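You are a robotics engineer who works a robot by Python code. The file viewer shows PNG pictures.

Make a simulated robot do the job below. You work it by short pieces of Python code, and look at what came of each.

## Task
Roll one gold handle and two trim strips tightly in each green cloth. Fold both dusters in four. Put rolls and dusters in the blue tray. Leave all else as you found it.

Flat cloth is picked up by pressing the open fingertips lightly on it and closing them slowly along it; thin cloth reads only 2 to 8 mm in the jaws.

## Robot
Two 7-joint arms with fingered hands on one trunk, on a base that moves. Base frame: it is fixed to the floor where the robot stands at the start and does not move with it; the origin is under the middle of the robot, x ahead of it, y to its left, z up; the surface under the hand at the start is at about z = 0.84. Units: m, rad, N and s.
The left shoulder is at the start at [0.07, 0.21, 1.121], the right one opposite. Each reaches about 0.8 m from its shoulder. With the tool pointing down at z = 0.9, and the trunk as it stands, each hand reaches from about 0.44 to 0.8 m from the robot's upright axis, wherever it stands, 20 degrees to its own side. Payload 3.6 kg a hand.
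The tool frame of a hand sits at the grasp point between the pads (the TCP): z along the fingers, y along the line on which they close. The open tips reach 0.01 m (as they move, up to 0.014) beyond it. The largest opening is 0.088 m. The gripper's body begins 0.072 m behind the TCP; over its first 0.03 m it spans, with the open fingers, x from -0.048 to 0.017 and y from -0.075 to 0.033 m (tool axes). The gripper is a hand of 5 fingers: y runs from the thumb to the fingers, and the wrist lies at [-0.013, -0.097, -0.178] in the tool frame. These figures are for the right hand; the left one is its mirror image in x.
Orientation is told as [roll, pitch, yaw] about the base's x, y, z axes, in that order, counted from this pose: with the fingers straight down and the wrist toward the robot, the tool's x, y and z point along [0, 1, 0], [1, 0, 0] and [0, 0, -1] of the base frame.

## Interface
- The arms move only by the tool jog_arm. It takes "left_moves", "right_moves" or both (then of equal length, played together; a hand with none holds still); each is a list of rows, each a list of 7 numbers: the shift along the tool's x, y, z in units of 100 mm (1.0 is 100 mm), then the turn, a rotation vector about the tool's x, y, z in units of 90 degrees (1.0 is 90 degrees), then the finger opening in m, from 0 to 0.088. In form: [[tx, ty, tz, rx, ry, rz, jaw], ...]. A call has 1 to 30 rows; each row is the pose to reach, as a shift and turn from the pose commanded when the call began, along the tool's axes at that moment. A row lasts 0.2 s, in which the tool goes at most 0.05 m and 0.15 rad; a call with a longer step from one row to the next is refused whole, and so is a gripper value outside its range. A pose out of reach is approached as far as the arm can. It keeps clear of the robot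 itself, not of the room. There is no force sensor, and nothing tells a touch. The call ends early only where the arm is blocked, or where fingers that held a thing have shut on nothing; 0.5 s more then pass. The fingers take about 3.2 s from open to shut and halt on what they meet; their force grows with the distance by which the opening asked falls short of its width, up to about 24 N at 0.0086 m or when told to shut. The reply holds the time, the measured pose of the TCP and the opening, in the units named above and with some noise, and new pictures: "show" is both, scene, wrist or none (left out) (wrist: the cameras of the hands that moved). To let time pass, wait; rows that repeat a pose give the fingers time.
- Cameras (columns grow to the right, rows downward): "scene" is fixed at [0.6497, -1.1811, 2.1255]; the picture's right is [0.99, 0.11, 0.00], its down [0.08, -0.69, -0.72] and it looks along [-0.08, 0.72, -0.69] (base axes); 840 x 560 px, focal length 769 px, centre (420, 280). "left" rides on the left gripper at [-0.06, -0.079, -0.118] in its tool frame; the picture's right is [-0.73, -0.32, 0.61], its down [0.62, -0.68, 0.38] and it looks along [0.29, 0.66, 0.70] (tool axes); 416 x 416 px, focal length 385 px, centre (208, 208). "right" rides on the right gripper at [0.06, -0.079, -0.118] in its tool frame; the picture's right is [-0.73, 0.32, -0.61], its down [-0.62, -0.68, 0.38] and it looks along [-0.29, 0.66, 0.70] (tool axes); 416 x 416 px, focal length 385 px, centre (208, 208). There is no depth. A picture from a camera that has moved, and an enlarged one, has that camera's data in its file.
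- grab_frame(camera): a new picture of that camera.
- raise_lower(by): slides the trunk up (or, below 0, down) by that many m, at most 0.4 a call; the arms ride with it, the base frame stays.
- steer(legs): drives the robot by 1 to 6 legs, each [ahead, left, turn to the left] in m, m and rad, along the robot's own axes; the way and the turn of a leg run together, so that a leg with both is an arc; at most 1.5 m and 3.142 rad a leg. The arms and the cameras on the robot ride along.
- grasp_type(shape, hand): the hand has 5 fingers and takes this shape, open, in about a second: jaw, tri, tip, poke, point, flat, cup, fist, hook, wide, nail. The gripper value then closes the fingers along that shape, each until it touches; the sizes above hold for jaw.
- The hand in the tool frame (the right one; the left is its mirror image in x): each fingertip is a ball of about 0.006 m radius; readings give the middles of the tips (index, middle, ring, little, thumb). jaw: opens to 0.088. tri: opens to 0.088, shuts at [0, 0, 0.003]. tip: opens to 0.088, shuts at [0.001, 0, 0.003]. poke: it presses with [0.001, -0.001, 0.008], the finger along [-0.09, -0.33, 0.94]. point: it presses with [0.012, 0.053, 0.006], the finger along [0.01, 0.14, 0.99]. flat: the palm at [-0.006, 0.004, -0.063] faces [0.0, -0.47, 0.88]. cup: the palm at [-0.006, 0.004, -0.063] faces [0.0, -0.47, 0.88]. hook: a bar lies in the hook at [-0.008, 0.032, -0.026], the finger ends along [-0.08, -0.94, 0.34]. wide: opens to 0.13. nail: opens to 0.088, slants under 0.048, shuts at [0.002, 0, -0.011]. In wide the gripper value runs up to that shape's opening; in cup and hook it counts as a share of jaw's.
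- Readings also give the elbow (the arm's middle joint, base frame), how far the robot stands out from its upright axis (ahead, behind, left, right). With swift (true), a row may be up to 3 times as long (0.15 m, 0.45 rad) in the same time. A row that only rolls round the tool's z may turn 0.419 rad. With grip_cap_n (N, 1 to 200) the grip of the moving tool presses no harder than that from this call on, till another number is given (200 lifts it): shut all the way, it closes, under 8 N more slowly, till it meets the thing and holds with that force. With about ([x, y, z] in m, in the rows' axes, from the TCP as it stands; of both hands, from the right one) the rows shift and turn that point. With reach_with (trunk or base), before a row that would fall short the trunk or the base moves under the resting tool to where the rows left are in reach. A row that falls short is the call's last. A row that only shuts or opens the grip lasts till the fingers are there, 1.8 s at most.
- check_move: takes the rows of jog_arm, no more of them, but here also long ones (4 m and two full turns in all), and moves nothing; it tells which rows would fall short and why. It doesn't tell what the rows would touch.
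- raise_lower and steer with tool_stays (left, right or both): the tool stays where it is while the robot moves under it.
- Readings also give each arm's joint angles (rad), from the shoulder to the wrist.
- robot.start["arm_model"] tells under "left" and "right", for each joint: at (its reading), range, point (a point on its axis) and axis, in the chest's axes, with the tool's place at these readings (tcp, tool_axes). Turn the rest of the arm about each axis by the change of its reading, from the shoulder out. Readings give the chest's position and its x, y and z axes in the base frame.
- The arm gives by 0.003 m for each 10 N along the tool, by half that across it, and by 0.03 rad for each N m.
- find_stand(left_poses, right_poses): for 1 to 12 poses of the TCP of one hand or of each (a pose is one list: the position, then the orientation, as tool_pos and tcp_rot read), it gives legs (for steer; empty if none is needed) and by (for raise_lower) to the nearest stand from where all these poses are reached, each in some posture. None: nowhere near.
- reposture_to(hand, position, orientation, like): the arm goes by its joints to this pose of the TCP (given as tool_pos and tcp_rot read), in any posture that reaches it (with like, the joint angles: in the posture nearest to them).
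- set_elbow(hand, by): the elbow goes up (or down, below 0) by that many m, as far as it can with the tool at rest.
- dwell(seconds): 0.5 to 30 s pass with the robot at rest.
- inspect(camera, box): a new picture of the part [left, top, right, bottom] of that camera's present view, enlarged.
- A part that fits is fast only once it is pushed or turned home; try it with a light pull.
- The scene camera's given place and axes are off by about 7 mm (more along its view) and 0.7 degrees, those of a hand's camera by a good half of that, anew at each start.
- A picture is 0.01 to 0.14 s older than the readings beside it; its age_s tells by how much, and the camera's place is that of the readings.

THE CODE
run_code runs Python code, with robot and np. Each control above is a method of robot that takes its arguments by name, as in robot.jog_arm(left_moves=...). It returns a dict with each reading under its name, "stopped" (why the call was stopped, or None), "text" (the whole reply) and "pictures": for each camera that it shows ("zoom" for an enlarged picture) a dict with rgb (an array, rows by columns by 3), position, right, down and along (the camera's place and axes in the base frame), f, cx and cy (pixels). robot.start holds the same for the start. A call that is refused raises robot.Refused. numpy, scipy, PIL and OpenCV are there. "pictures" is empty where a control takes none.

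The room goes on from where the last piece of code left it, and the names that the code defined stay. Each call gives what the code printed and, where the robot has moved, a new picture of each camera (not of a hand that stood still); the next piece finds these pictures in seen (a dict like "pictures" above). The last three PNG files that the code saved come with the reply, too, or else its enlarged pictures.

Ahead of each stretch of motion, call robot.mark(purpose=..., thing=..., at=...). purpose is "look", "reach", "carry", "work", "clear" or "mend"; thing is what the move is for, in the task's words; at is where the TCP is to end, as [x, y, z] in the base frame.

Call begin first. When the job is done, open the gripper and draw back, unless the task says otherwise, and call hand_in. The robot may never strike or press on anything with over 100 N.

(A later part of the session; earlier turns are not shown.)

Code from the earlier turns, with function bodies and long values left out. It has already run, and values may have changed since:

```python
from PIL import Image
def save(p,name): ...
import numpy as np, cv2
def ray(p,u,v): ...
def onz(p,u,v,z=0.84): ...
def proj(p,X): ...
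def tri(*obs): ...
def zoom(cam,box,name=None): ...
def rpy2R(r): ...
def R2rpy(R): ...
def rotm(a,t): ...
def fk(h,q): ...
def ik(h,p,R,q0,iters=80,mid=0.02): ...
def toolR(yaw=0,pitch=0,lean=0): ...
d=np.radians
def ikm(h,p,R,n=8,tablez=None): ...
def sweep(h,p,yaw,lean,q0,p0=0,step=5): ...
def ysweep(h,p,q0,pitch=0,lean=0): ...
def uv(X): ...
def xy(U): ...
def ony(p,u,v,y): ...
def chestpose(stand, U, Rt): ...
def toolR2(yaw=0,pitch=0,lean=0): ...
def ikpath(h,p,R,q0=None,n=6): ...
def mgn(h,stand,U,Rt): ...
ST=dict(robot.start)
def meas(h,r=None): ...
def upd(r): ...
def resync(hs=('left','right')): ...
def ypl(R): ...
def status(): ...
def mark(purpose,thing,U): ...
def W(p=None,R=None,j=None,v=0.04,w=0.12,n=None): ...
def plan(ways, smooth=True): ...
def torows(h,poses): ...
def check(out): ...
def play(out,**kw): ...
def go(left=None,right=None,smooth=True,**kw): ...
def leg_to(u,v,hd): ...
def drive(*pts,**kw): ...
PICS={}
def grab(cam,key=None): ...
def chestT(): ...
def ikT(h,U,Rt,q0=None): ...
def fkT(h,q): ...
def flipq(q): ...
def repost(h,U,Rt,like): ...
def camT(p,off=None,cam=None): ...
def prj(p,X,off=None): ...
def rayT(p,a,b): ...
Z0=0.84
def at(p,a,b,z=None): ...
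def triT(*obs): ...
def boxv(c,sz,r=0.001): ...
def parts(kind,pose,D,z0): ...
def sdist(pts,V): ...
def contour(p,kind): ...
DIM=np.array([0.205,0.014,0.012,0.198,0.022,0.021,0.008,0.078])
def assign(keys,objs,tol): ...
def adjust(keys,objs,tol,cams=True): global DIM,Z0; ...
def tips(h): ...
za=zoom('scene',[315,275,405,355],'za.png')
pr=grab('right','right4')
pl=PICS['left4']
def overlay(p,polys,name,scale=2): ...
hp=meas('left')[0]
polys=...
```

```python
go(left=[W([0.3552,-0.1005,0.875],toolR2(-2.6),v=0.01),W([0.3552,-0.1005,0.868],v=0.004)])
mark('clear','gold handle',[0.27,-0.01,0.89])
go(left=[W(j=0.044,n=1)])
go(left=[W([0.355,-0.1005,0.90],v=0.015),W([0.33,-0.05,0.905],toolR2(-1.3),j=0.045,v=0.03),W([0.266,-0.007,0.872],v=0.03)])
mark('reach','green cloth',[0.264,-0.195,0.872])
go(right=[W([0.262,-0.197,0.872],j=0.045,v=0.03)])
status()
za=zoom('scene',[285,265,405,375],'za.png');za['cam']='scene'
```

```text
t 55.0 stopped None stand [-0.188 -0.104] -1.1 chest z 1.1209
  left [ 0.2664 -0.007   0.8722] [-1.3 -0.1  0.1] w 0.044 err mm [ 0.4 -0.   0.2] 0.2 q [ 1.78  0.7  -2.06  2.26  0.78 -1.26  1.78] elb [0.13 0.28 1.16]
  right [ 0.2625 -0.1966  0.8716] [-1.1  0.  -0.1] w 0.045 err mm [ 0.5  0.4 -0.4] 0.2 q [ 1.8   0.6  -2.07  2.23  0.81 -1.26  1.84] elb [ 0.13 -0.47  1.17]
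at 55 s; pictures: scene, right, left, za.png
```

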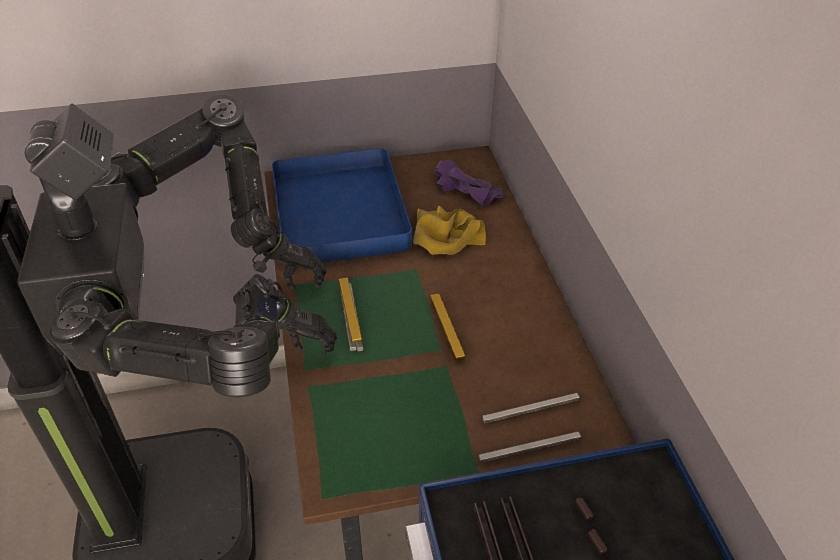

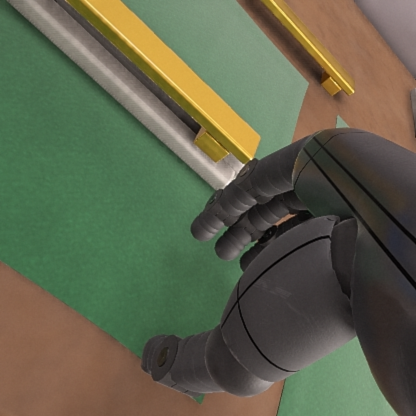

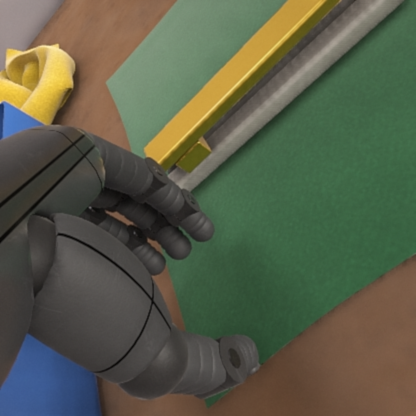

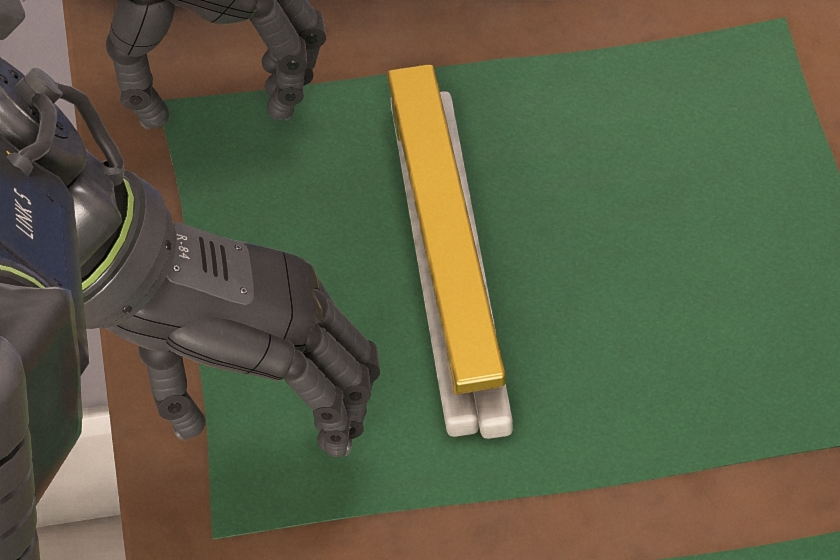

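```python
pr=grab('right');pl=grab('left')
eR=at(pr,120,346,Z0+0.001);eL=at(pl,275,357,Z0+0.001);print(eR,eL,at(pr,0,260),at(pl,416,255))
def ttop(c,h,du,dz,half=0.095,yaw=-1.3):
    R=rotm([0,0,1],d(yaw));return np.array([c[0],c[1],0])+R@[du,half*(1 if h=='left' else -1),0]+[0,0,dz]
E=np.array([(eR[0]+eL[0])/2,-0.102]);print(E)
def both(f,**kw): return go(left=f('left'),right=f('right'),**kw)
mark('reach','green cloth',ttop(E,'right',0.03,0.848))
both(lambda h:[W(ttop(E,h,0.029,0.856),toolR2(-1.3,-1),0.034,v=0.008),W(ttop(E,h,0.029,0.848),v=0.004)])
print(tips('left')[[0,1,4]],tips('right')[[0,1,4]])
both(lambda h:[W(ttop(E,h,0.045,0.848),j=0.002,n=9),W(j=0.0,n=2)],grip_cap_n=14)
print(ST['left_grip_width'],ST['right_grip_width'])
mark('work','green cloth',ttop(E,'right',0.06,0.875))
both(lambda h:[W(ttop(E,h,0.058,0.875),v=0.008)])
status()
za=zoom('scene',[285,265,405,375],'za.png');za['cam']='scene'
```

```text
[ 0.2371 -0.1918  0.8399] [ 0.241  -0.0053  0.8399] [ 0.2404 -0.1356  0.8389] [ 0.2426 -0.0716  0.8389]
[ 0.2391 -0.102 ]
[[ 0.2923 -0.0127  0.8475]
 [ 0.2932  0.0017  0.8475]
 [ 0.2487 -0.0066  0.8482]] [[ 0.289  -0.1924  0.8479]
 [ 0.2886 -0.2074  0.848 ]
 [ 0.243  -0.1973  0.848 ]]
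0.0015 0.0034
t 61.8 stopped None stand [-0.188 -0.104] -1.1 chest z 1.123
  left [ 0.2997 -0.0083  0.8748] [-1.3 -0.8 -0. ] w 0.0019 err mm [ 0.5 -0.  -0.2] 0.2 q [ 1.77  0.68 -2.04  2.15  0.8  -1.2   1.7 ] elb [0.14 0.27 1.16]
  right [ 0.295  -0.1984  0.8751] [-1.1 -1.1 -0. ] w 0.0028 err mm [ 0.1 -0.1  0.1] 0.2 q [ 1.79  0.59 -2.07  2.12  0.82 -1.21  1.78] elb [ 0.14 -0.47  1.17]
at 62 s; pictures: scene, right, left, za.png
```

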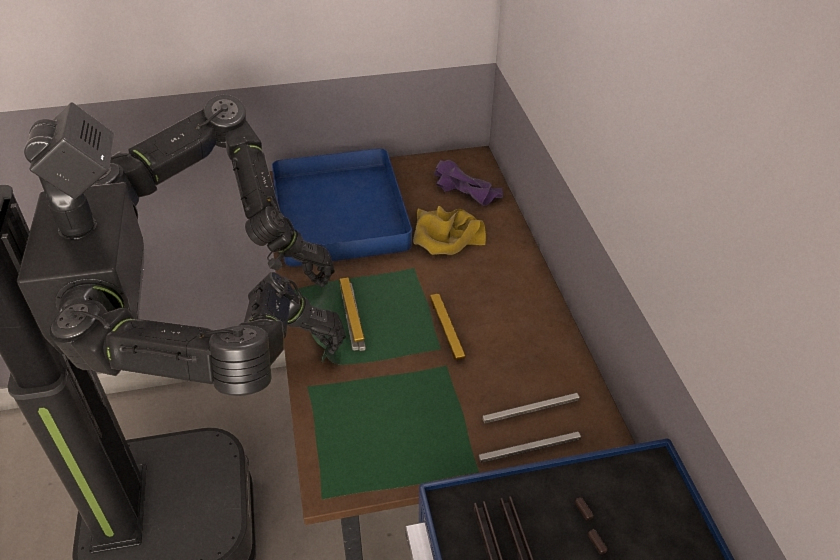

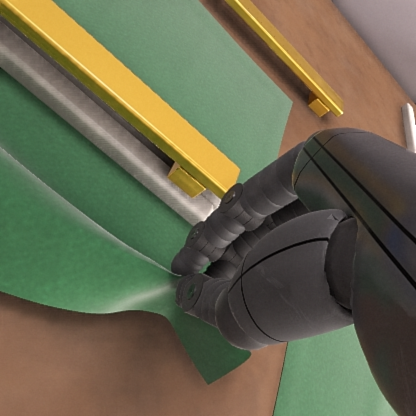

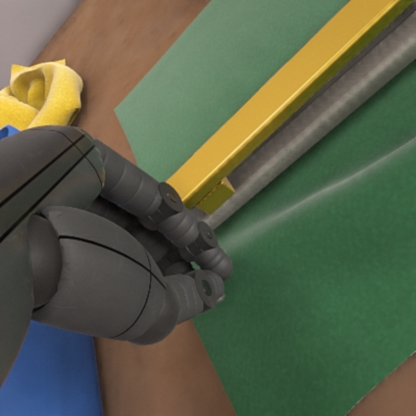

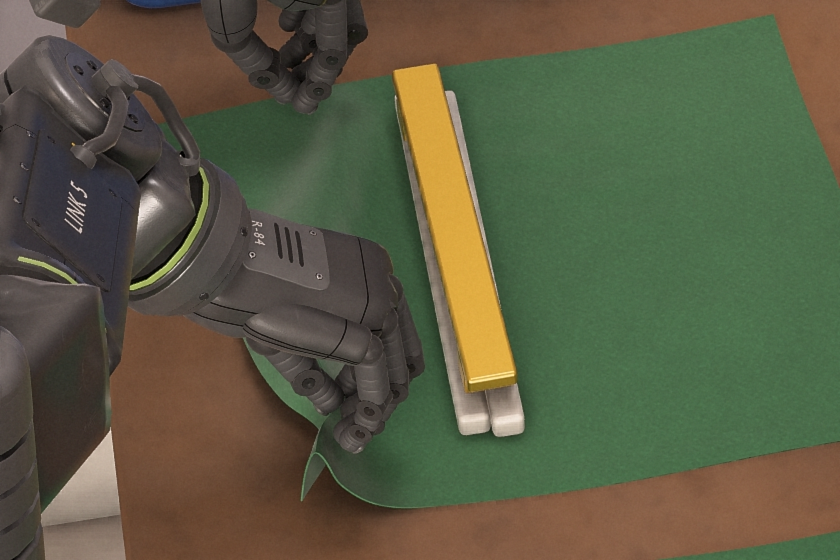

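```python
pl=grab('left');pr=grab('right')
print([at(pl,*q,Z0+0.002) for q in[(358,415),(415,356),(237,415),(195,322),(114,109)]])
print(at(za,160,124,Z0+0.002),at(za,773,15,Z0+0.002))
print(tips('left'),tips('right'))
zb=zoom('right',[120,230,280,390],'zb.png')
```

```text
[array([ 0.2433, -0.0244,  0.8409]), array([ 0.2493, -0.0513,  0.8409]), array([0.2645, 0.0198, 0.8409]), array([0.311 , 0.024 , 0.8409]), array([0.5349, 0.0298, 0.8409])]
[0.2367 0.0184 0.8409] [0.5351 0.03   0.8409]
[[ 0.3056 -0.0146  0.8717]
 [ 0.3066  0.      0.8724]
 [ 0.3023  0.0145  0.8741]
 [ 0.3058  0.0272  0.8847]
 [ 0.2993 -0.0071  0.8746]] [[ 0.3012 -0.1925  0.8721]
 [ 0.3032 -0.2078  0.8723]
 [ 0.2965 -0.2211  0.8758]
 [ 0.2979 -0.235   0.8864]
 [ 0.2928 -0.1991  0.8745]]
at 64 s; pictures: zb.png
```

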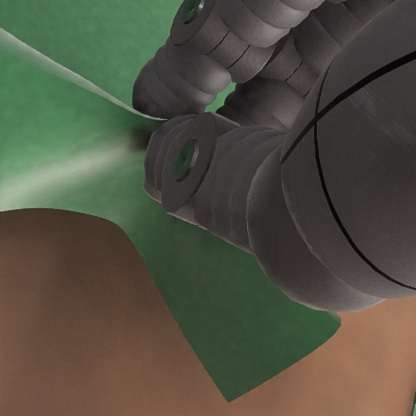

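```python
mark('mend','green cloth',[0.272,-0.008,0.848])
go(left=[W([0.272,-0.008,0.866],toolR2(-1.3,-3),0.04,n=7),W([0.272,-0.008,0.855],v=0.006),W([0.272,-0.008,0.8475],v=0.004)])
print(tips('left')[[0,1,4]],meas('left')[0])
go(left=[W([0.287,-0.008,0.8475],j=0.002,n=13),W(j=0.0,n=2)])
print(tips('left')[[0,1,4]],ST['left_grip_width'])
mark('work','green cloth',[0.30,-0.008,0.875])
go(left=[W([0.299,-0.008,0.875],toolR2(-1.3,-1),v=0.008)])
status()
za=zoom('scene',[285,265,405,375],'za.png');za['cam']='scene'
```

```text
[[ 0.2982 -0.0145  0.8489]
 [ 0.2983 -0.0003  0.8495]
 [ 0.2462 -0.0076  0.8481]] [ 0.2717 -0.0091  0.8511]
[[ 0.2962 -0.0142  0.8478]
 [ 0.293   0.0002  0.8481]
 [ 0.2858 -0.0093  0.8491]] 0.0056
t 71.8 stopped None stand [-0.188 -0.104] -1.1 chest z 1.123
  left [ 0.2993 -0.0085  0.8746] [-1.4 -1.3  0. ] w 0.0056 err mm [ 0.3 -0.5 -0.4] 0.3 q [ 1.77  0.68 -2.05  2.15  0.78 -1.2   1.72] elb [0.14 0.27 1.16]
  right [ 0.295  -0.1984  0.8751] [-1.1 -1.1 -0. ] w 0.0028 err mm [ 0.1 -0.1  0.1] 0.2 q [ 1.79  0.59 -2.07  2.12  0.82 -1.21  1.78] elb [ 0.14 -0.47  1.17]
at 72 s; pictures: scene, left, za.png
```

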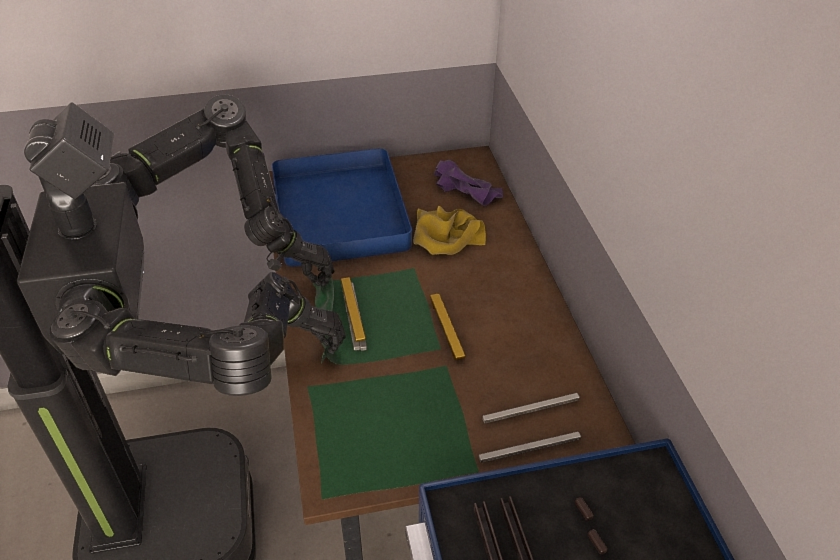

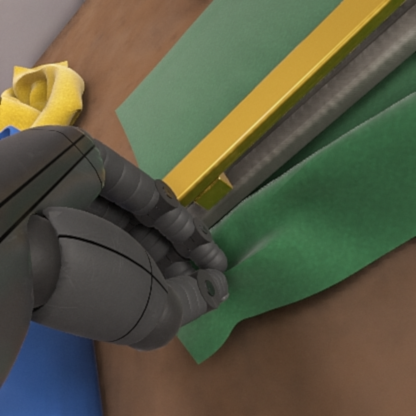

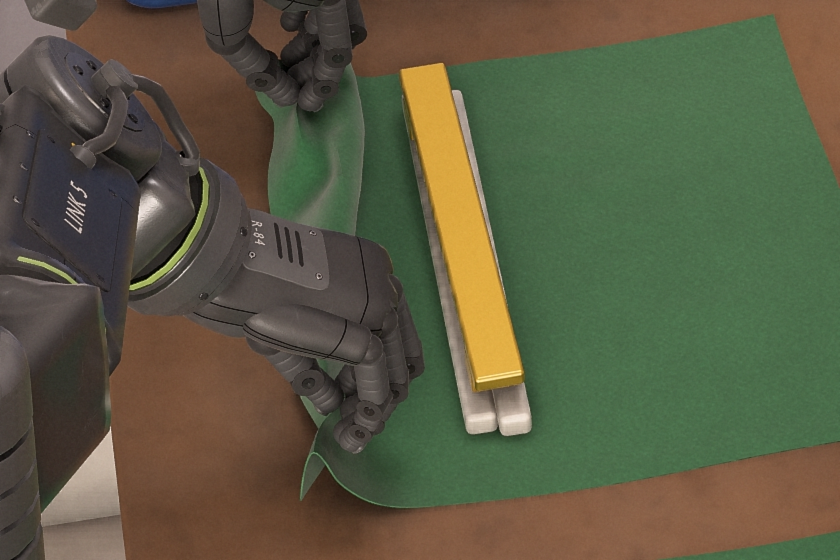

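```python
def LR(h): return 1 if h=='right' else -1
def TR(h,pitch,lean=0,yaw=-1.3): return toolR2(yaw,pitch,lean*LR(h))
C=np.array([0.360,-0.103])
mark('work','green cloth',ttop(C,'right',0.025,0.876))
out=plan({h:[W(ttop(C,h,-0.048,0.891),TR(h,6,2),v=0.01),W(ttop(C,h,-0.025,0.903),TR(h,17,5),v=0.012),W(ttop(C,h,0.003,0.900),TR(h,30,8),v=0.012),W(ttop(C,h,0.021,0.886),TR(h,39,10),v=0.01),W(ttop(C,h,0.025,0.877),TR(h,43,10),v=0.006)] for h in('left','right')})
t=check(out);print(t[:150])
if 'every row' in t: play(out);status()
za=zoom('scene',[305,270,415,370],'za.png');za['cam']='scene'
```

```text
every row is in reach
left fingertips at the last pose, as now bent (base frame): [[0.376, 0.112, 0.869], [0.37, 0.123, 0.871], [0.364, 0.136, 0.871],
t 75.8 stopped None stand [-0.188 -0.104] -1.1 chest z 1.1198
  left [ 0.3874 -0.0088  0.8766] [-1.3 42.7 -9.9] w 0.0056 err mm [ 0.3 -0.2 -0.4] 0.3 q [ 1.66  0.34 -1.96  0.99  2.02 -1.32  0.66] elb [0.18 0.17 1.14]
  right [ 0.3828 -0.1989  0.877 ] [-1.5 42.9  9.6] w 0.0025 err mm [-0.1 -0.4  0. ] 0.3 q [ 1.66  0.28 -1.96  0.96  2.03 -1.32  0.7 ] elb [ 0.17 -0.38  1.14]
at 76 s; pictures: scene, right, left, za.png
```

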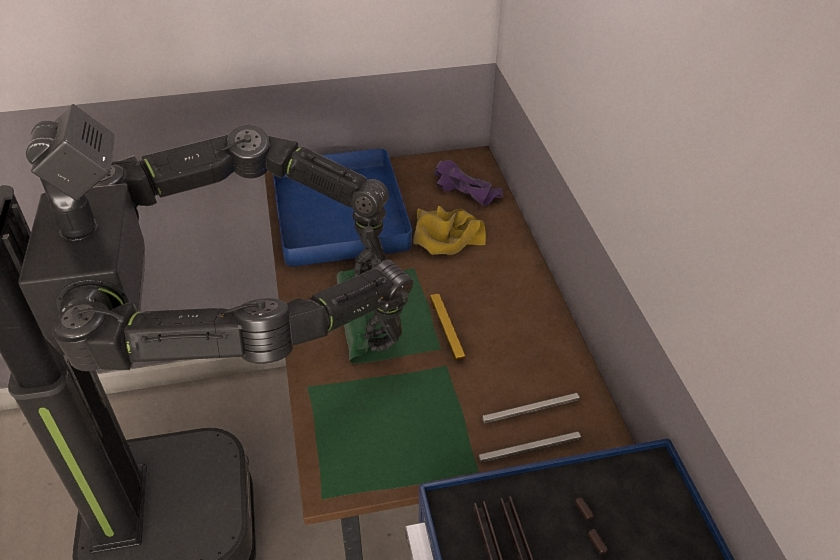

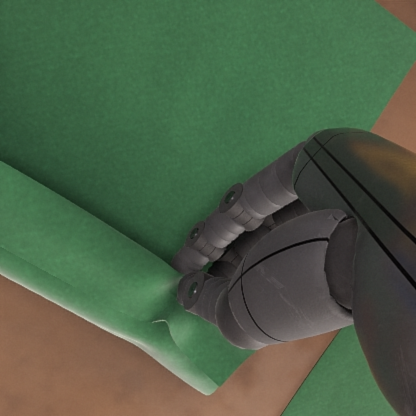

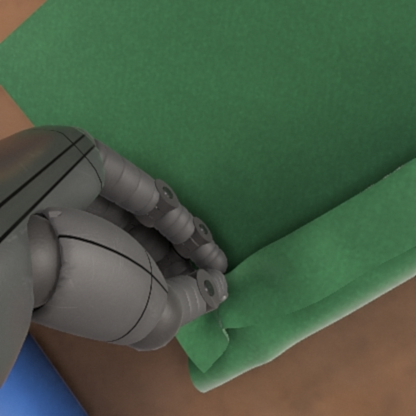

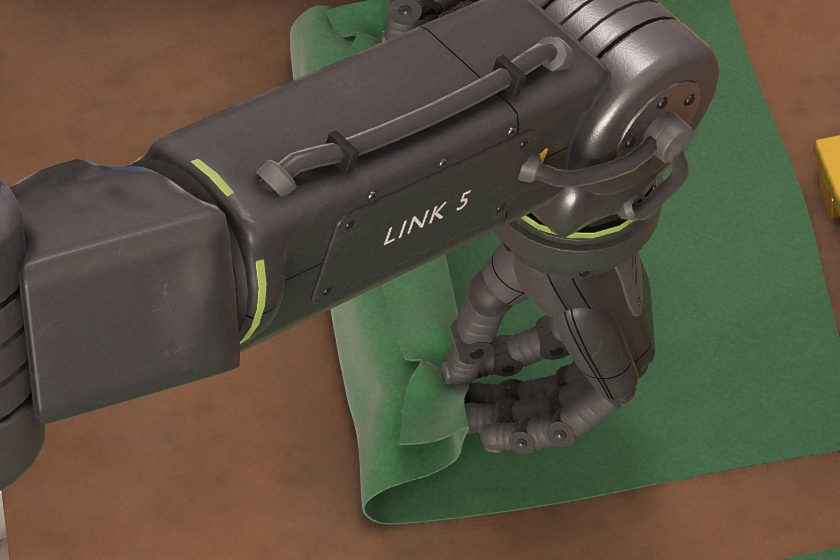

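```python
def onv(p,a,b,v):
    o,dd=rayT(p,a,b);return o+dd*(v-o[1])/dd[1]
print(at(za,450,518,Z0+0.0015),at(za,839,449,Z0+0.0015))
for q in[(385,523),(364,508),(375,490),(405,478),(445,465),(465,432),(400,443)]:print(q,onv(za,*q,-0.236))
pr=grab('right');pl=grab('left')
print('rear R',[at(pr,*q,0.852) for q in[(0,275),(130,343),(205,393)]])
print('rear L',[at(pl,*q,0.852) for q in[(415,272),(295,343),(200,391)]])
print('fold R',[at(pr,*q,0.868) for q in[(0,160),(100,222),(172,268)]])
print('fold L',[at(pl,*q,0.868) for q in[(415,158),(300,230),(230,270)]])
print('far corners',at(pr,415,35),at(pl,0,78))
Image.fromarray(np.zeros((8,8,3),np.uint8)).save('n.png')
```

```text
[ 0.3659 -0.2429  0.8404] [ 0.5227 -0.2411  0.8404]
(385, 523) [ 0.3411 -0.236   0.8357]
(364, 508) [ 0.3334 -0.236   0.8468]
(375, 490) [ 0.3383 -0.236   0.8563]
(405, 478) [ 0.3503 -0.236   0.8605]
(445, 465) [ 0.3662 -0.236   0.8642]
(465, 432) [ 0.3749 -0.236   0.8815]
(400, 443) [ 0.3495 -0.236   0.8813]
rear R [array([ 0.3373, -0.1313,  0.852 ]), array([ 0.3386, -0.1949,  0.852 ]), array([ 0.3348, -0.2385,  0.852 ])]
rear L [array([ 0.3402, -0.0784,  0.852 ]), array([ 0.3404, -0.019 ,  0.852 ]), array([0.344, 0.031, 0.852])]
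fold R [array([ 0.3827, -0.112 ,  0.868 ]), array([ 0.3821, -0.1552,  0.868 ]), array([ 0.3811, -0.1895,  0.868 ])]
fold L [array([ 0.3834, -0.0987,  0.868 ]), array([ 0.3844, -0.0494,  0.868 ]), array([ 0.3864, -0.0173,  0.868 ])]
far corners [ 0.5371 -0.2337  0.8389] [0.5238 0.0286 0.8389]
at 78 s; pictures: n.png
```

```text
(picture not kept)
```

```python
both(lambda h:[W(ttop(C,h,0.031,0.864),v=0.005)])
mark('reach','green cloth roll',ttop(C,'right',0.0,0.89,0.07))
both(lambda h:[W(j=0.016,n=1)])
both(lambda h:[W(ttop(C,h,0.045,0.878),TR(h,36,11),0.026,v=0.008),W(ttop(C,h,0.035,0.897,0.085),TR(h,15,13),0.05),W(ttop(C,h,0.004,0.897,0.072),TR(h,-12,15),0.07)])
status()
za=zoom('scene',[315,290,405,370],'za.png');za['cam']='scene'
```

```text
t 85.3 stopped None stand [-0.188 -0.104] -1.1 chest z 1.122
  left [ 0.3662 -0.0311  0.8965] [ -1.1 -12.1 -15. ] w 0.0707 err mm [ 0.5  0.  -0.5] 0.2 q [ 1.8   0.69 -2.12  2.02  0.53 -0.88  1.94] elb [0.13 0.28 1.17]
  right [ 0.3619 -0.1746  0.8969] [ -1.3 -12.2  15.1] w 0.0694 err mm [-0.5  0.5 -0.1] 0.2 q [ 1.82  0.6  -2.14  2.    0.53 -0.91  2.01] elb [ 0.13 -0.47  1.17]
at 85 s; pictures: scene, right, left, za.png
```

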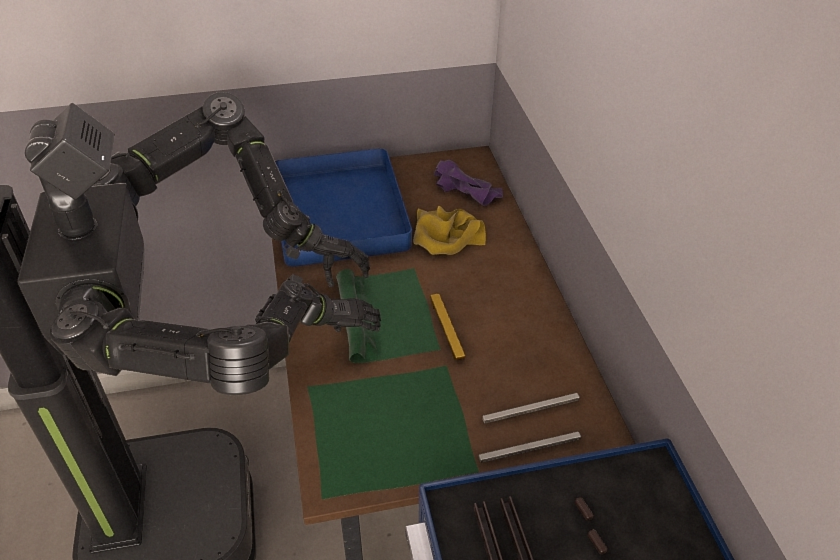

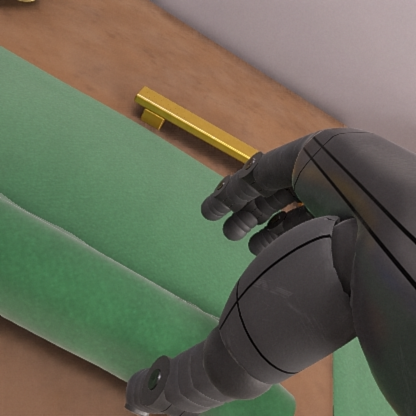

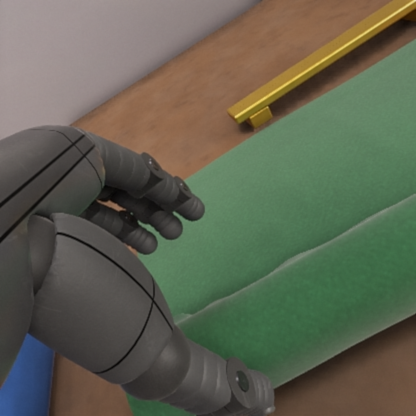

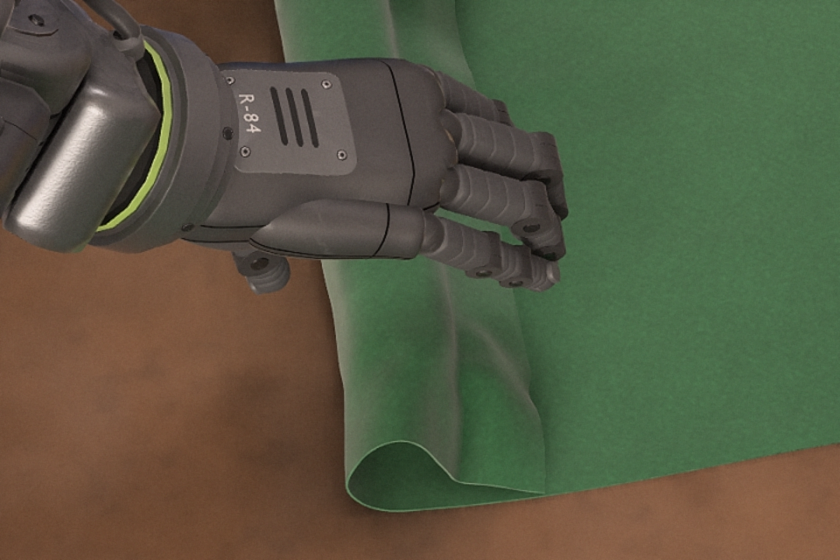

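```python
print(at(za,550,494,Z0+0.0015),at(za,839,444,Z0+0.0015))
for q in[(395,512),(346,482),(400,441),(457,481),(545,492)]:print(q,onv(za,*q,-0.2415))
pr=grab('right');pl=grab('left')
print('rear R',[at(pr,*q,0.852) for q in[(0,316),(125,381)]], 'top front R',[at(pr,*q,0.872) for q in[(0,193),(110,257),(215,316)]])
print('rear L',[at(pl,*q,0.852) for q in[(415,305),(280,385)]],'top front L',[at(pl,*q,0.872) for q in[(415,192),(300,255),(180,320)]])
print('far edge',at(pr,0,46),at(pr,200,165),at(pl,415,40),at(pl,215,165))
print(ST['left_fingertips'])
```

```text
[ 0.3952 -0.2437  0.8404] [ 0.4881 -0.2431  0.8404]
(395, 512) [ 0.3465 -0.2415  0.8416]
(346, 482) [ 0.3321 -0.2415  0.8597]
(400, 441) [ 0.3498 -0.2415  0.8747]
(457, 481) [ 0.3665 -0.2415  0.8514]
(545, 492) [ 0.3939 -0.2415  0.8391]
rear R [array([ 0.3383, -0.1149,  0.852 ]), array([ 0.3373, -0.1707,  0.852 ])] top front R [array([ 0.376 , -0.0856,  0.872 ]), array([ 0.3736, -0.1399,  0.872 ]), array([ 0.3722, -0.1944,  0.872 ])]
rear L [array([ 0.3433, -0.0958,  0.852 ]), array([ 0.3409, -0.0338,  0.852 ])] top front L [array([ 0.3755, -0.1232,  0.872 ]), array([ 0.3769, -0.0682,  0.872 ]), array([ 0.3789, -0.0066,  0.872 ])]
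far edge [0.5358 0.0208 0.8389] [ 0.5335 -0.1608  0.8389] [ 0.5377 -0.2395  0.8389] [ 0.5337 -0.0546  0.8389]
[[-0.0053, 0.0406, 0.0033], [0.0088, 0.0414, 0.0025], [0.0241, 0.0413, 0.0014], [0.0358, 0.0412, -0.0119], [-0.0001, -0.0417, 0.0034]]
at 85 s; pictures: none, as the robot has not moved
```

```python
YW=-1.6;HALF=0.076;LEAN=15
def GP(h,c,z,pitch,j=None,dy=0,back=0,**kw):
    # grip pose: c=(u,v) of bundle axis middle, z of the grip centre; dy along tool y, back along -tool z
    R=TR(h,pitch,LEAN,YW);p=ttop(c,h,0,z,HALF,YW)+R[:,1]*dy-R[:,2]*(back+0.003)
    return W(p,R,j,**kw)
C=np.array([0.361,-0.102])
both(lambda h:[GP(h,C,0.866,-10,0.06,v=0.015),GP(h,C,0.8532,-10,0.058,v=0.007)])
both(lambda h:[GP(h,C,0.852,-10,0.03,n=5),W(j=0.0,n=2)],grip_cap_n=10)
print(ST['left_grip_width'],ST['right_grip_width'],ST['stopped'])
zb=zoom('scene',[315,290,405,370],'zb.png')
C1=np.array([0.335,-0.102])
mark('work','green cloth roll',ttop(C1,'right',0,0.871,HALF))
out=plan({h:[GP(h,C,0.856,5,w=0.1),GP(h,(C+C1)/2,0.865,28,w=0.1),GP(h,C1,0.871,52,w=0.1)] for h in('left','right')})
t=check(out);print(t[:100])
if 'every row' in t: play(out);status()
za=zoom('scene',[305,290,395,370],'za.png');za['cam']='scene'
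```

```text
0.026 0.027 None
every row is in reach
left fingertips at the last pose, as now bent (base frame): [[0.342, 0.081, 0.
t 93.8 stopped None stand [-0.188 -0.104] -1.1 chest z 1.122
  left [ 0.3394 -0.0258  0.8722] [ -2.3  52.  -15.7] w 0.0257 err mm [ 0.  -0.5 -0.6] 0.5 q [ 1.68  0.38 -2.03  1.13  2.18 -1.31  0.75] elb [0.18 0.19 1.14]
  right [ 0.3355 -0.1783  0.8727] [-1.5 52.1 14.8] w 0.0236 err mm [ 0.3  0.6 -0.1] 0.3 q [ 1.66  0.33 -1.98  1.11  2.15 -1.32  0.82] elb [ 0.17 -0.4   1.14]
at 94 s; pictures: scene, right, left, zb.png, za.png
```

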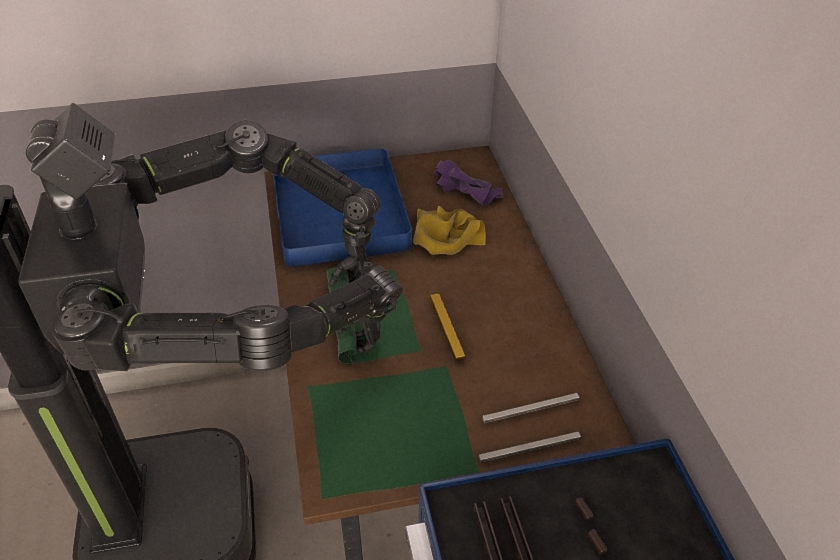

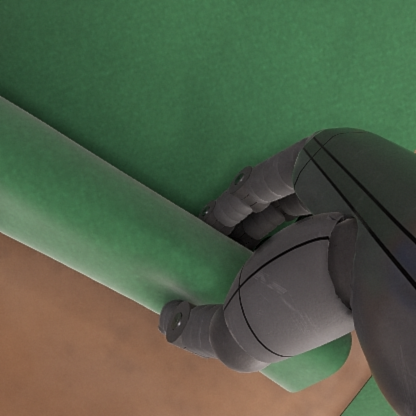

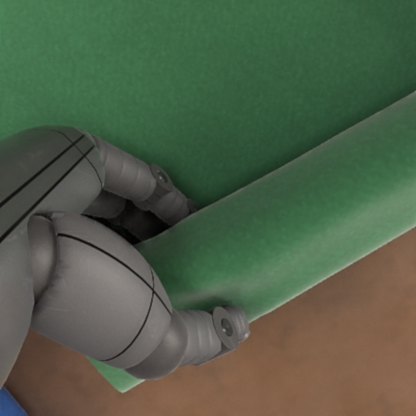

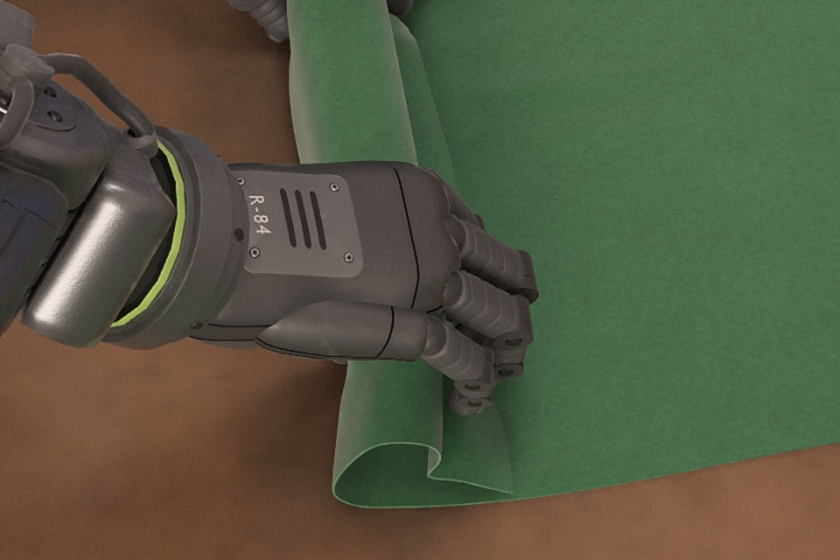

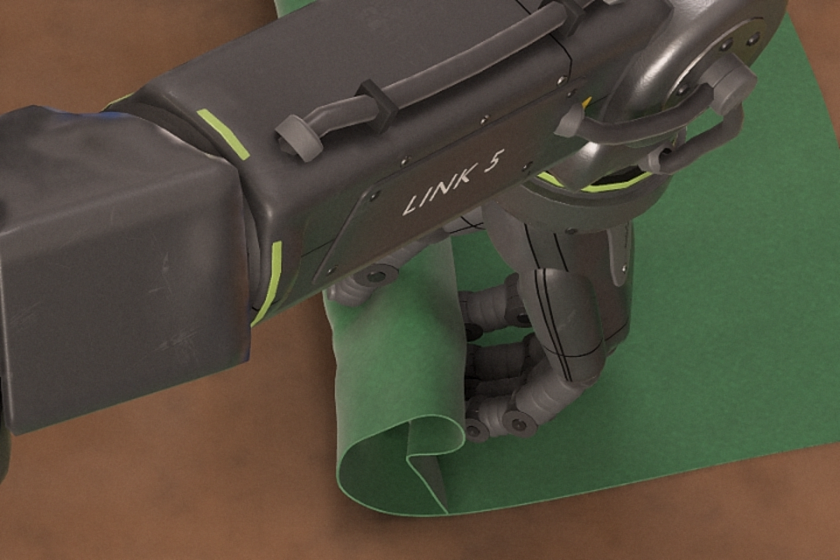

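```python
def swing(h,c0,z0,c1,z1,p0=52,p1=-35,j=0.058):
    c0=np.array(c0);c1=np.array(c1)
    return [GP(h,c0,z0,p0,0.036,dy=-0.002,back=0.001,n=2),GP(h,c0,z0,p0-6,0.05,dy=-0.006,back=0.01,n=2),
            GP(h,(c0+c1)/2,(z0+z1)/2,(p0+p1)/2,j,dy=0,back=0.014,w=0.14),GP(h,c1,z1,p1,j,dy=0.006,back=0.003,w=0.14)]
C2=np.array([0.339,-0.102])
mark('work','green cloth roll',ttop(C2,'right',0,0.871,HALF))
out=plan({'right':swing('right',C1,0.871,C2,0.869)})
t=check(out);print(t[:300])
if 'every row' in t: play(out);status()
za=zoom('scene',[305,290,395,370],'za.png');za['cam']='scene'
```

```text
every row is in reach
right fingertips at the last pose, as now bent (base frame): [[0.392, -0.053, 0.887], [0.401, -0.064, 0.885], [0.404, -0.078, 0.884], [0.402, -0.095, 0.887], [0.368, -0.065, 0.867]]
t 97.5 stopped None stand [-0.188 -0.104] -1.1 chest z 1.1222
  left [ 0.3396 -0.0264  0.8721] [ -2.2  51.9 -15.6] w 0.0257 err mm [ 0.1 -1.1 -0.7] 0.4 q [ 1.68  0.38 -2.03  1.12  2.18 -1.31  0.75] elb [0.18 0.19 1.14]
  right [ 0.3384 -0.1795  0.8772] [ -1.5 -35.1  15. ] w 0.0558 err mm [0.  0.1 0. ] 0.2 q [ 1.56  0.65 -2.15  2.15 -0.18 -1.27  2.22] elb [ 0.13 -0.49  1.1 ]
at 97 s; pictures: scene, right, za.png
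```

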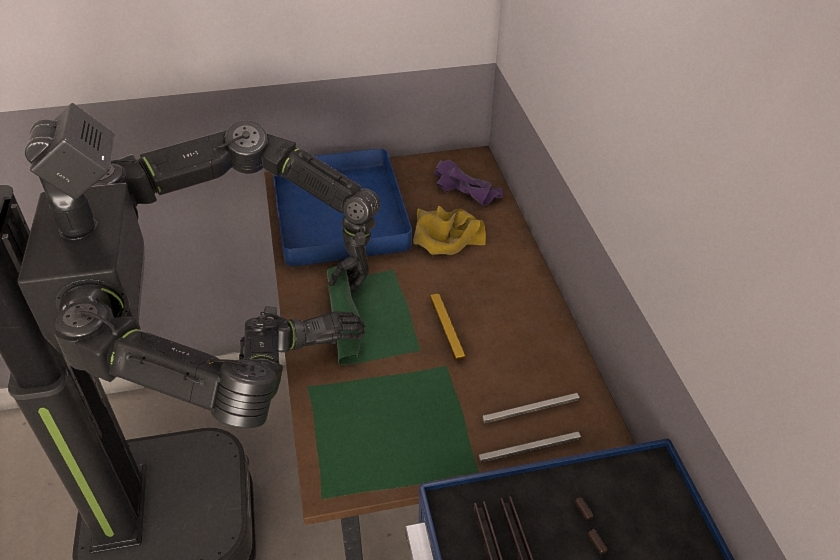

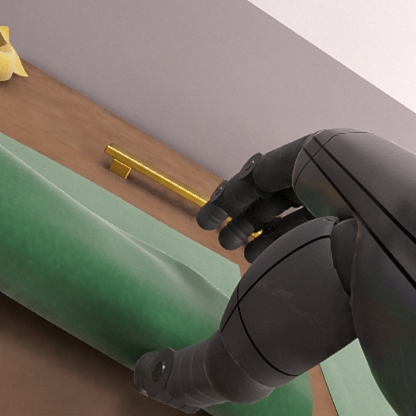

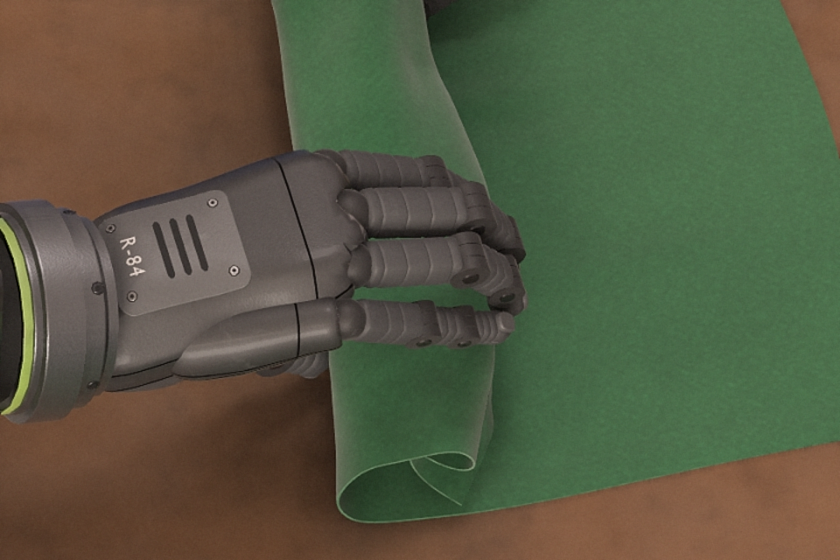

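```python
print(at(za,500,509,Z0+0.0015),at(za,839,442,Z0+0.0015))
for q in[(385,522),(337,502),(410,459),(465,453),(474,467),(440,470),(460,503)]:print(q,onv(za,*q,-0.2425))
print('rear',[at(za,*q,0.852) for q in[(272,10),(290,140),(332,400),(337,480)]])
print('front',[at(za,*q,0.858) for q in[(425,10),(440,80),(480,180),(493,390)]])
pr=grab('right');pl=grab('left')
zb=zoom('scene',[320,255,380,305],'zb.png');save(pl,'pl.png')
```

```text
[ 0.3574 -0.2416  0.8404] [ 0.4667 -0.2376  0.8404]
(385, 522) [ 0.3213 -0.2425  0.8445]
(337, 502) [ 0.3072 -0.2425  0.8577]
(410, 459) [ 0.3309 -0.2425  0.8721]
(465, 453) [ 0.3479 -0.2425  0.8706]
(474, 467) [ 0.3503 -0.2425  0.8634]
(440, 470) [ 0.3397 -0.2425  0.8646]
(460, 503) [ 0.345  -0.2425  0.8475]
rear [array([ 0.317 , -0.0179,  0.852 ]), array([ 0.3146, -0.0799,  0.852 ]), array([ 0.3119, -0.1958,  0.852 ]), array([ 0.3088, -0.2288,  0.852 ])]
front [array([ 0.3671, -0.0351,  0.858 ]), array([ 0.3668, -0.069 ,  0.858 ]), array([ 0.3724, -0.1171,  0.858 ]), array([ 0.3617, -0.2079,  0.858 ])]
at 97 s; pictures: zb.png, pl.png
```

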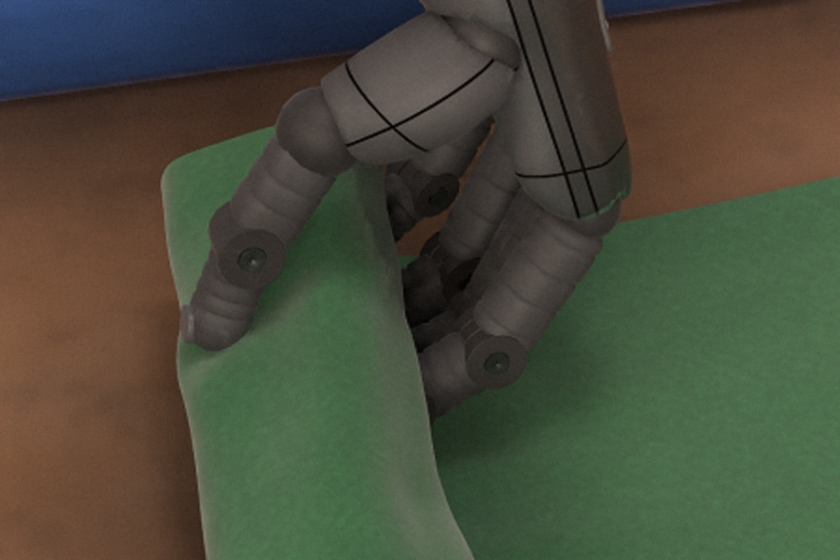

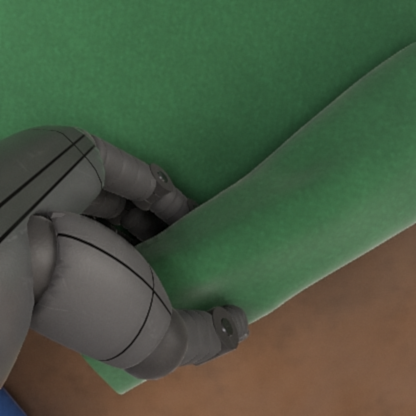

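```python
C2=np.array([0.339,-0.102])
go(right=[GP('right',C2,0.864,-22,0.064,dy=0.002,n=2),GP('right',C2,0.857,-15,0.062,n=2),GP('right',C2,0.8545,-18,0.036,n=5),W(j=0.0,n=2)])
print(ST['right_grip_width'])
go(left=[GP('left',C1,0.866,52,n=2)]+swing('left',C1,0.867,C2+[0.002,0],0.866,p1=-20,j=0.062))
status()
za=zoom('scene',[305,260,425,370],'za.png');za['cam']='scene'
```

```text
0.0335
t 104.1 stopped None stand [-0.188 -0.104] -1.1 chest z 1.1223
  left [ 0.3469 -0.0246  0.8739] [ -1.6 -20.  -15. ] w 0.0614 err mm [0.1 0.  0.4] 0.0 q [ 1.64  0.76 -2.08  2.12  0.18 -1.    2.04] elb [0.13 0.29 1.12]
  right [ 0.3367 -0.1787  0.8567] [ -1.6 -18.   15. ] w 0.0322 err mm [ 0.7  0.  -0.6] 0.0 q [ 1.63  0.64 -2.12  2.09  0.21 -1.06  2.12] elb [ 0.13 -0.49  1.12]
at 104 s; pictures: scene, right, left, za.png
```

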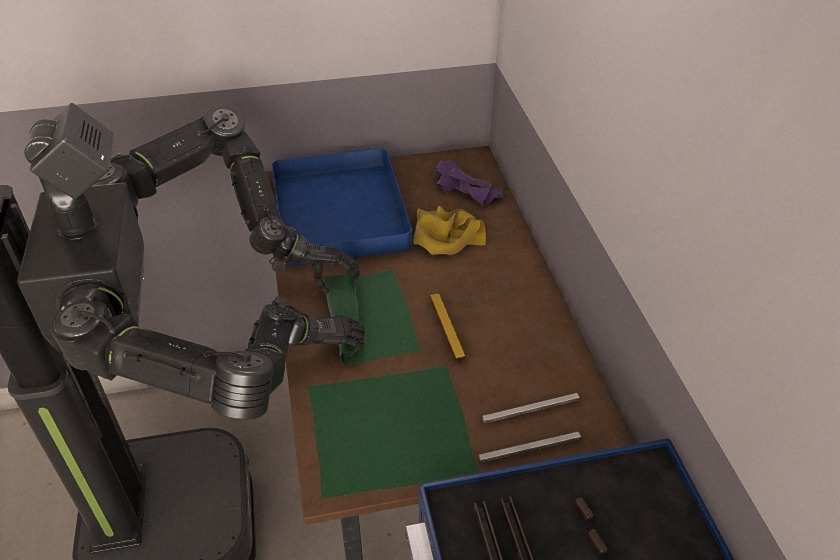

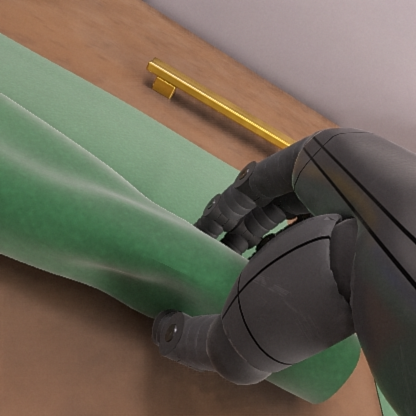

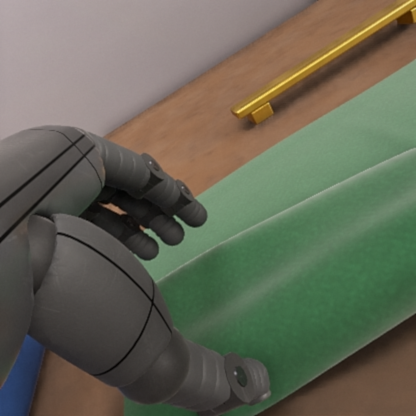

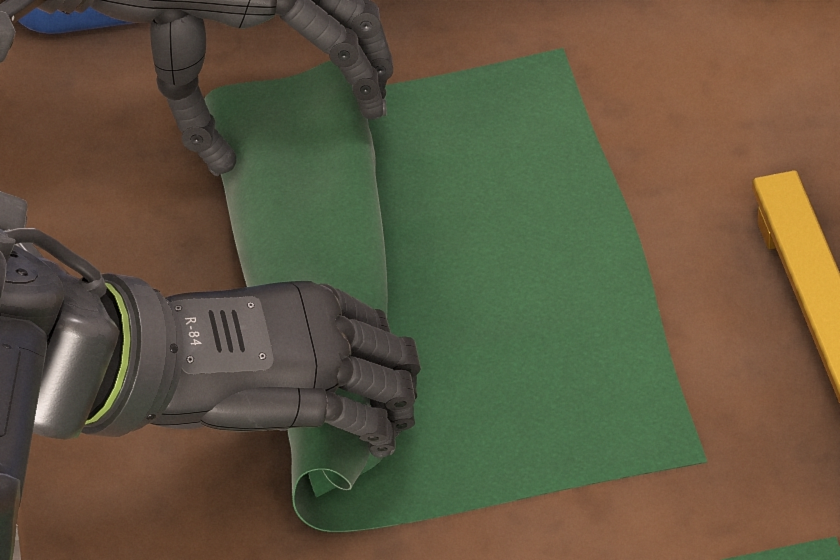

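```python
print('rear',[at(za,*q,0.852) for q in[(207,100),(225,190),(246,280),(292,460)]])
print('front',[at(za,*q,0.856) for q in[(366,125),(376,180),(386,280)]])
print('far',at(za,564,48),at(za,706,462))
zb=zoom('scene',[315,262,385,322],'zb.png');zb['cam']='scene'
zc=zoom('scene',[325,335,375,372],'zc.png');zc['cam']='scene'
print(tips('left'),tips('right'))
```

```text
rear [array([0.309 , 0.0251, 0.852 ]), array([ 0.3093, -0.0364,  0.852 ]), array([ 0.311 , -0.0955,  0.852 ]), array([ 0.3158, -0.2063,  0.852 ])]
front [array([ 0.3794, -0.0119,  0.856 ]), array([ 0.3782, -0.049 ,  0.856 ]), array([ 0.3724, -0.1129,  0.856 ])]
far [0.4836 0.0379 0.8389] [ 0.493  -0.2349  0.8389]
[[ 0.3826 -0.0305  0.8844]
 [ 0.3837 -0.0164  0.8821]
 [ 0.3855 -0.0019  0.8808]
 [ 0.383   0.0126  0.8885]
 [ 0.3126 -0.0241  0.859 ]] [[ 0.3611 -0.1733  0.863 ]
 [ 0.3614 -0.1869  0.8595]
 [ 0.359  -0.2005  0.8575]
 [ 0.3558 -0.2164  0.863 ]
 [ 0.3192 -0.177   0.8496]]
at 107 s; pictures: zb.png, zc.png
```

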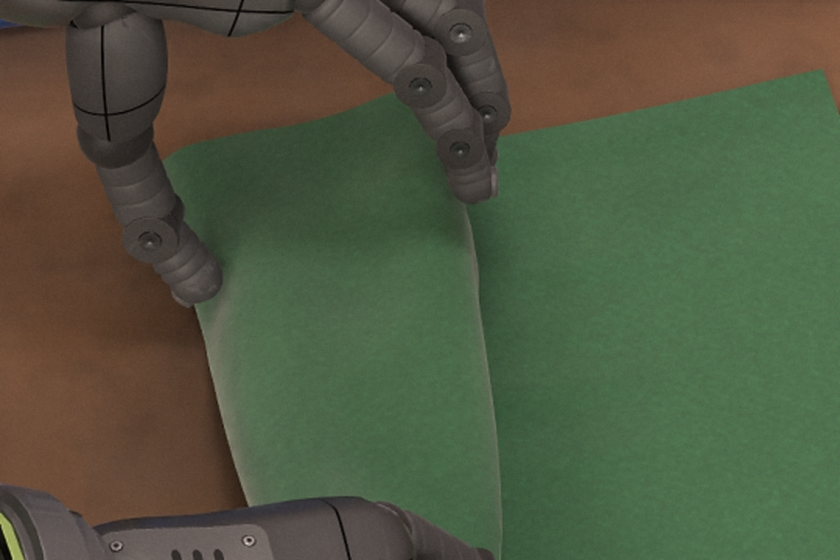

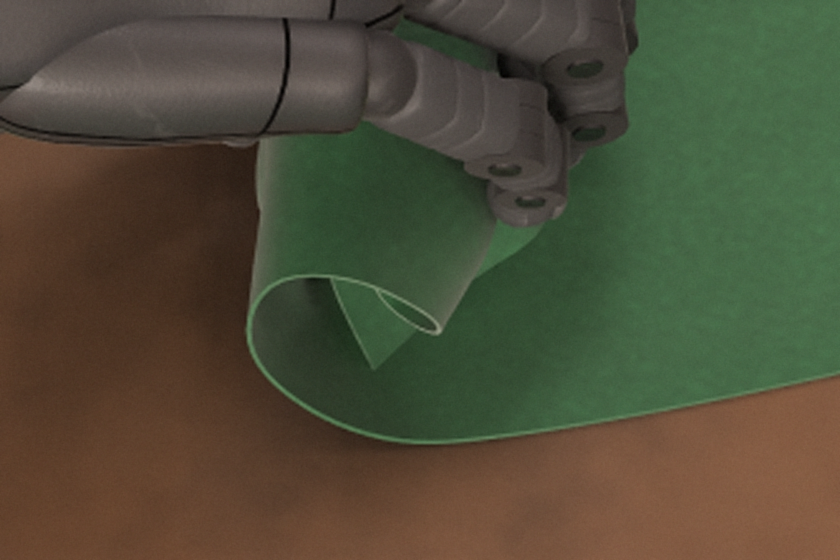

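```python
mark('work','green cloth roll',ttop(C2,'left',0,0.857,HALF))
go(left=[GP('left',C2+[0.003,0],0.868,-12,0.086,n=5),GP('left',C2+[0.003,0],0.853,-5,0.086,n=3),GP('left',C2,0.8545,-17,0.036,n=10),W(j=0.0,n=2)])
status();print(tips('left'))
za=zoom('scene',[305,260,425,370],'za.png');za['cam']='scene'
```

```text
t 111.6 stopped None stand [-0.188 -0.104] -1.1 chest z 1.1221
  left [ 0.3404 -0.0256  0.8573] [ -1.7 -17.  -15.2] w 0.0301 err mm [ 0.1 -0.4  0. ] 0.2 q [ 1.61  0.76 -2.08  2.1   0.22 -0.98  2.03] elb [0.13 0.29 1.12]
  right [ 0.3365 -0.1788  0.8571] [ -1.6 -18.   15. ] w 0.031 err mm [ 0.6 -0.1 -0.2] 0.0 q [ 1.64  0.64 -2.11  2.09  0.21 -1.06  2.12] elb [ 0.13 -0.49  1.12]
[[ 0.3604 -0.0326  0.8614]
 [ 0.3612 -0.018   0.858 ]
 [ 0.3615 -0.0047  0.8562]
 [ 0.3596  0.0115  0.8635]
 [ 0.3197 -0.0249  0.8486]]
at 112 s; pictures: scene, left, za.png
```

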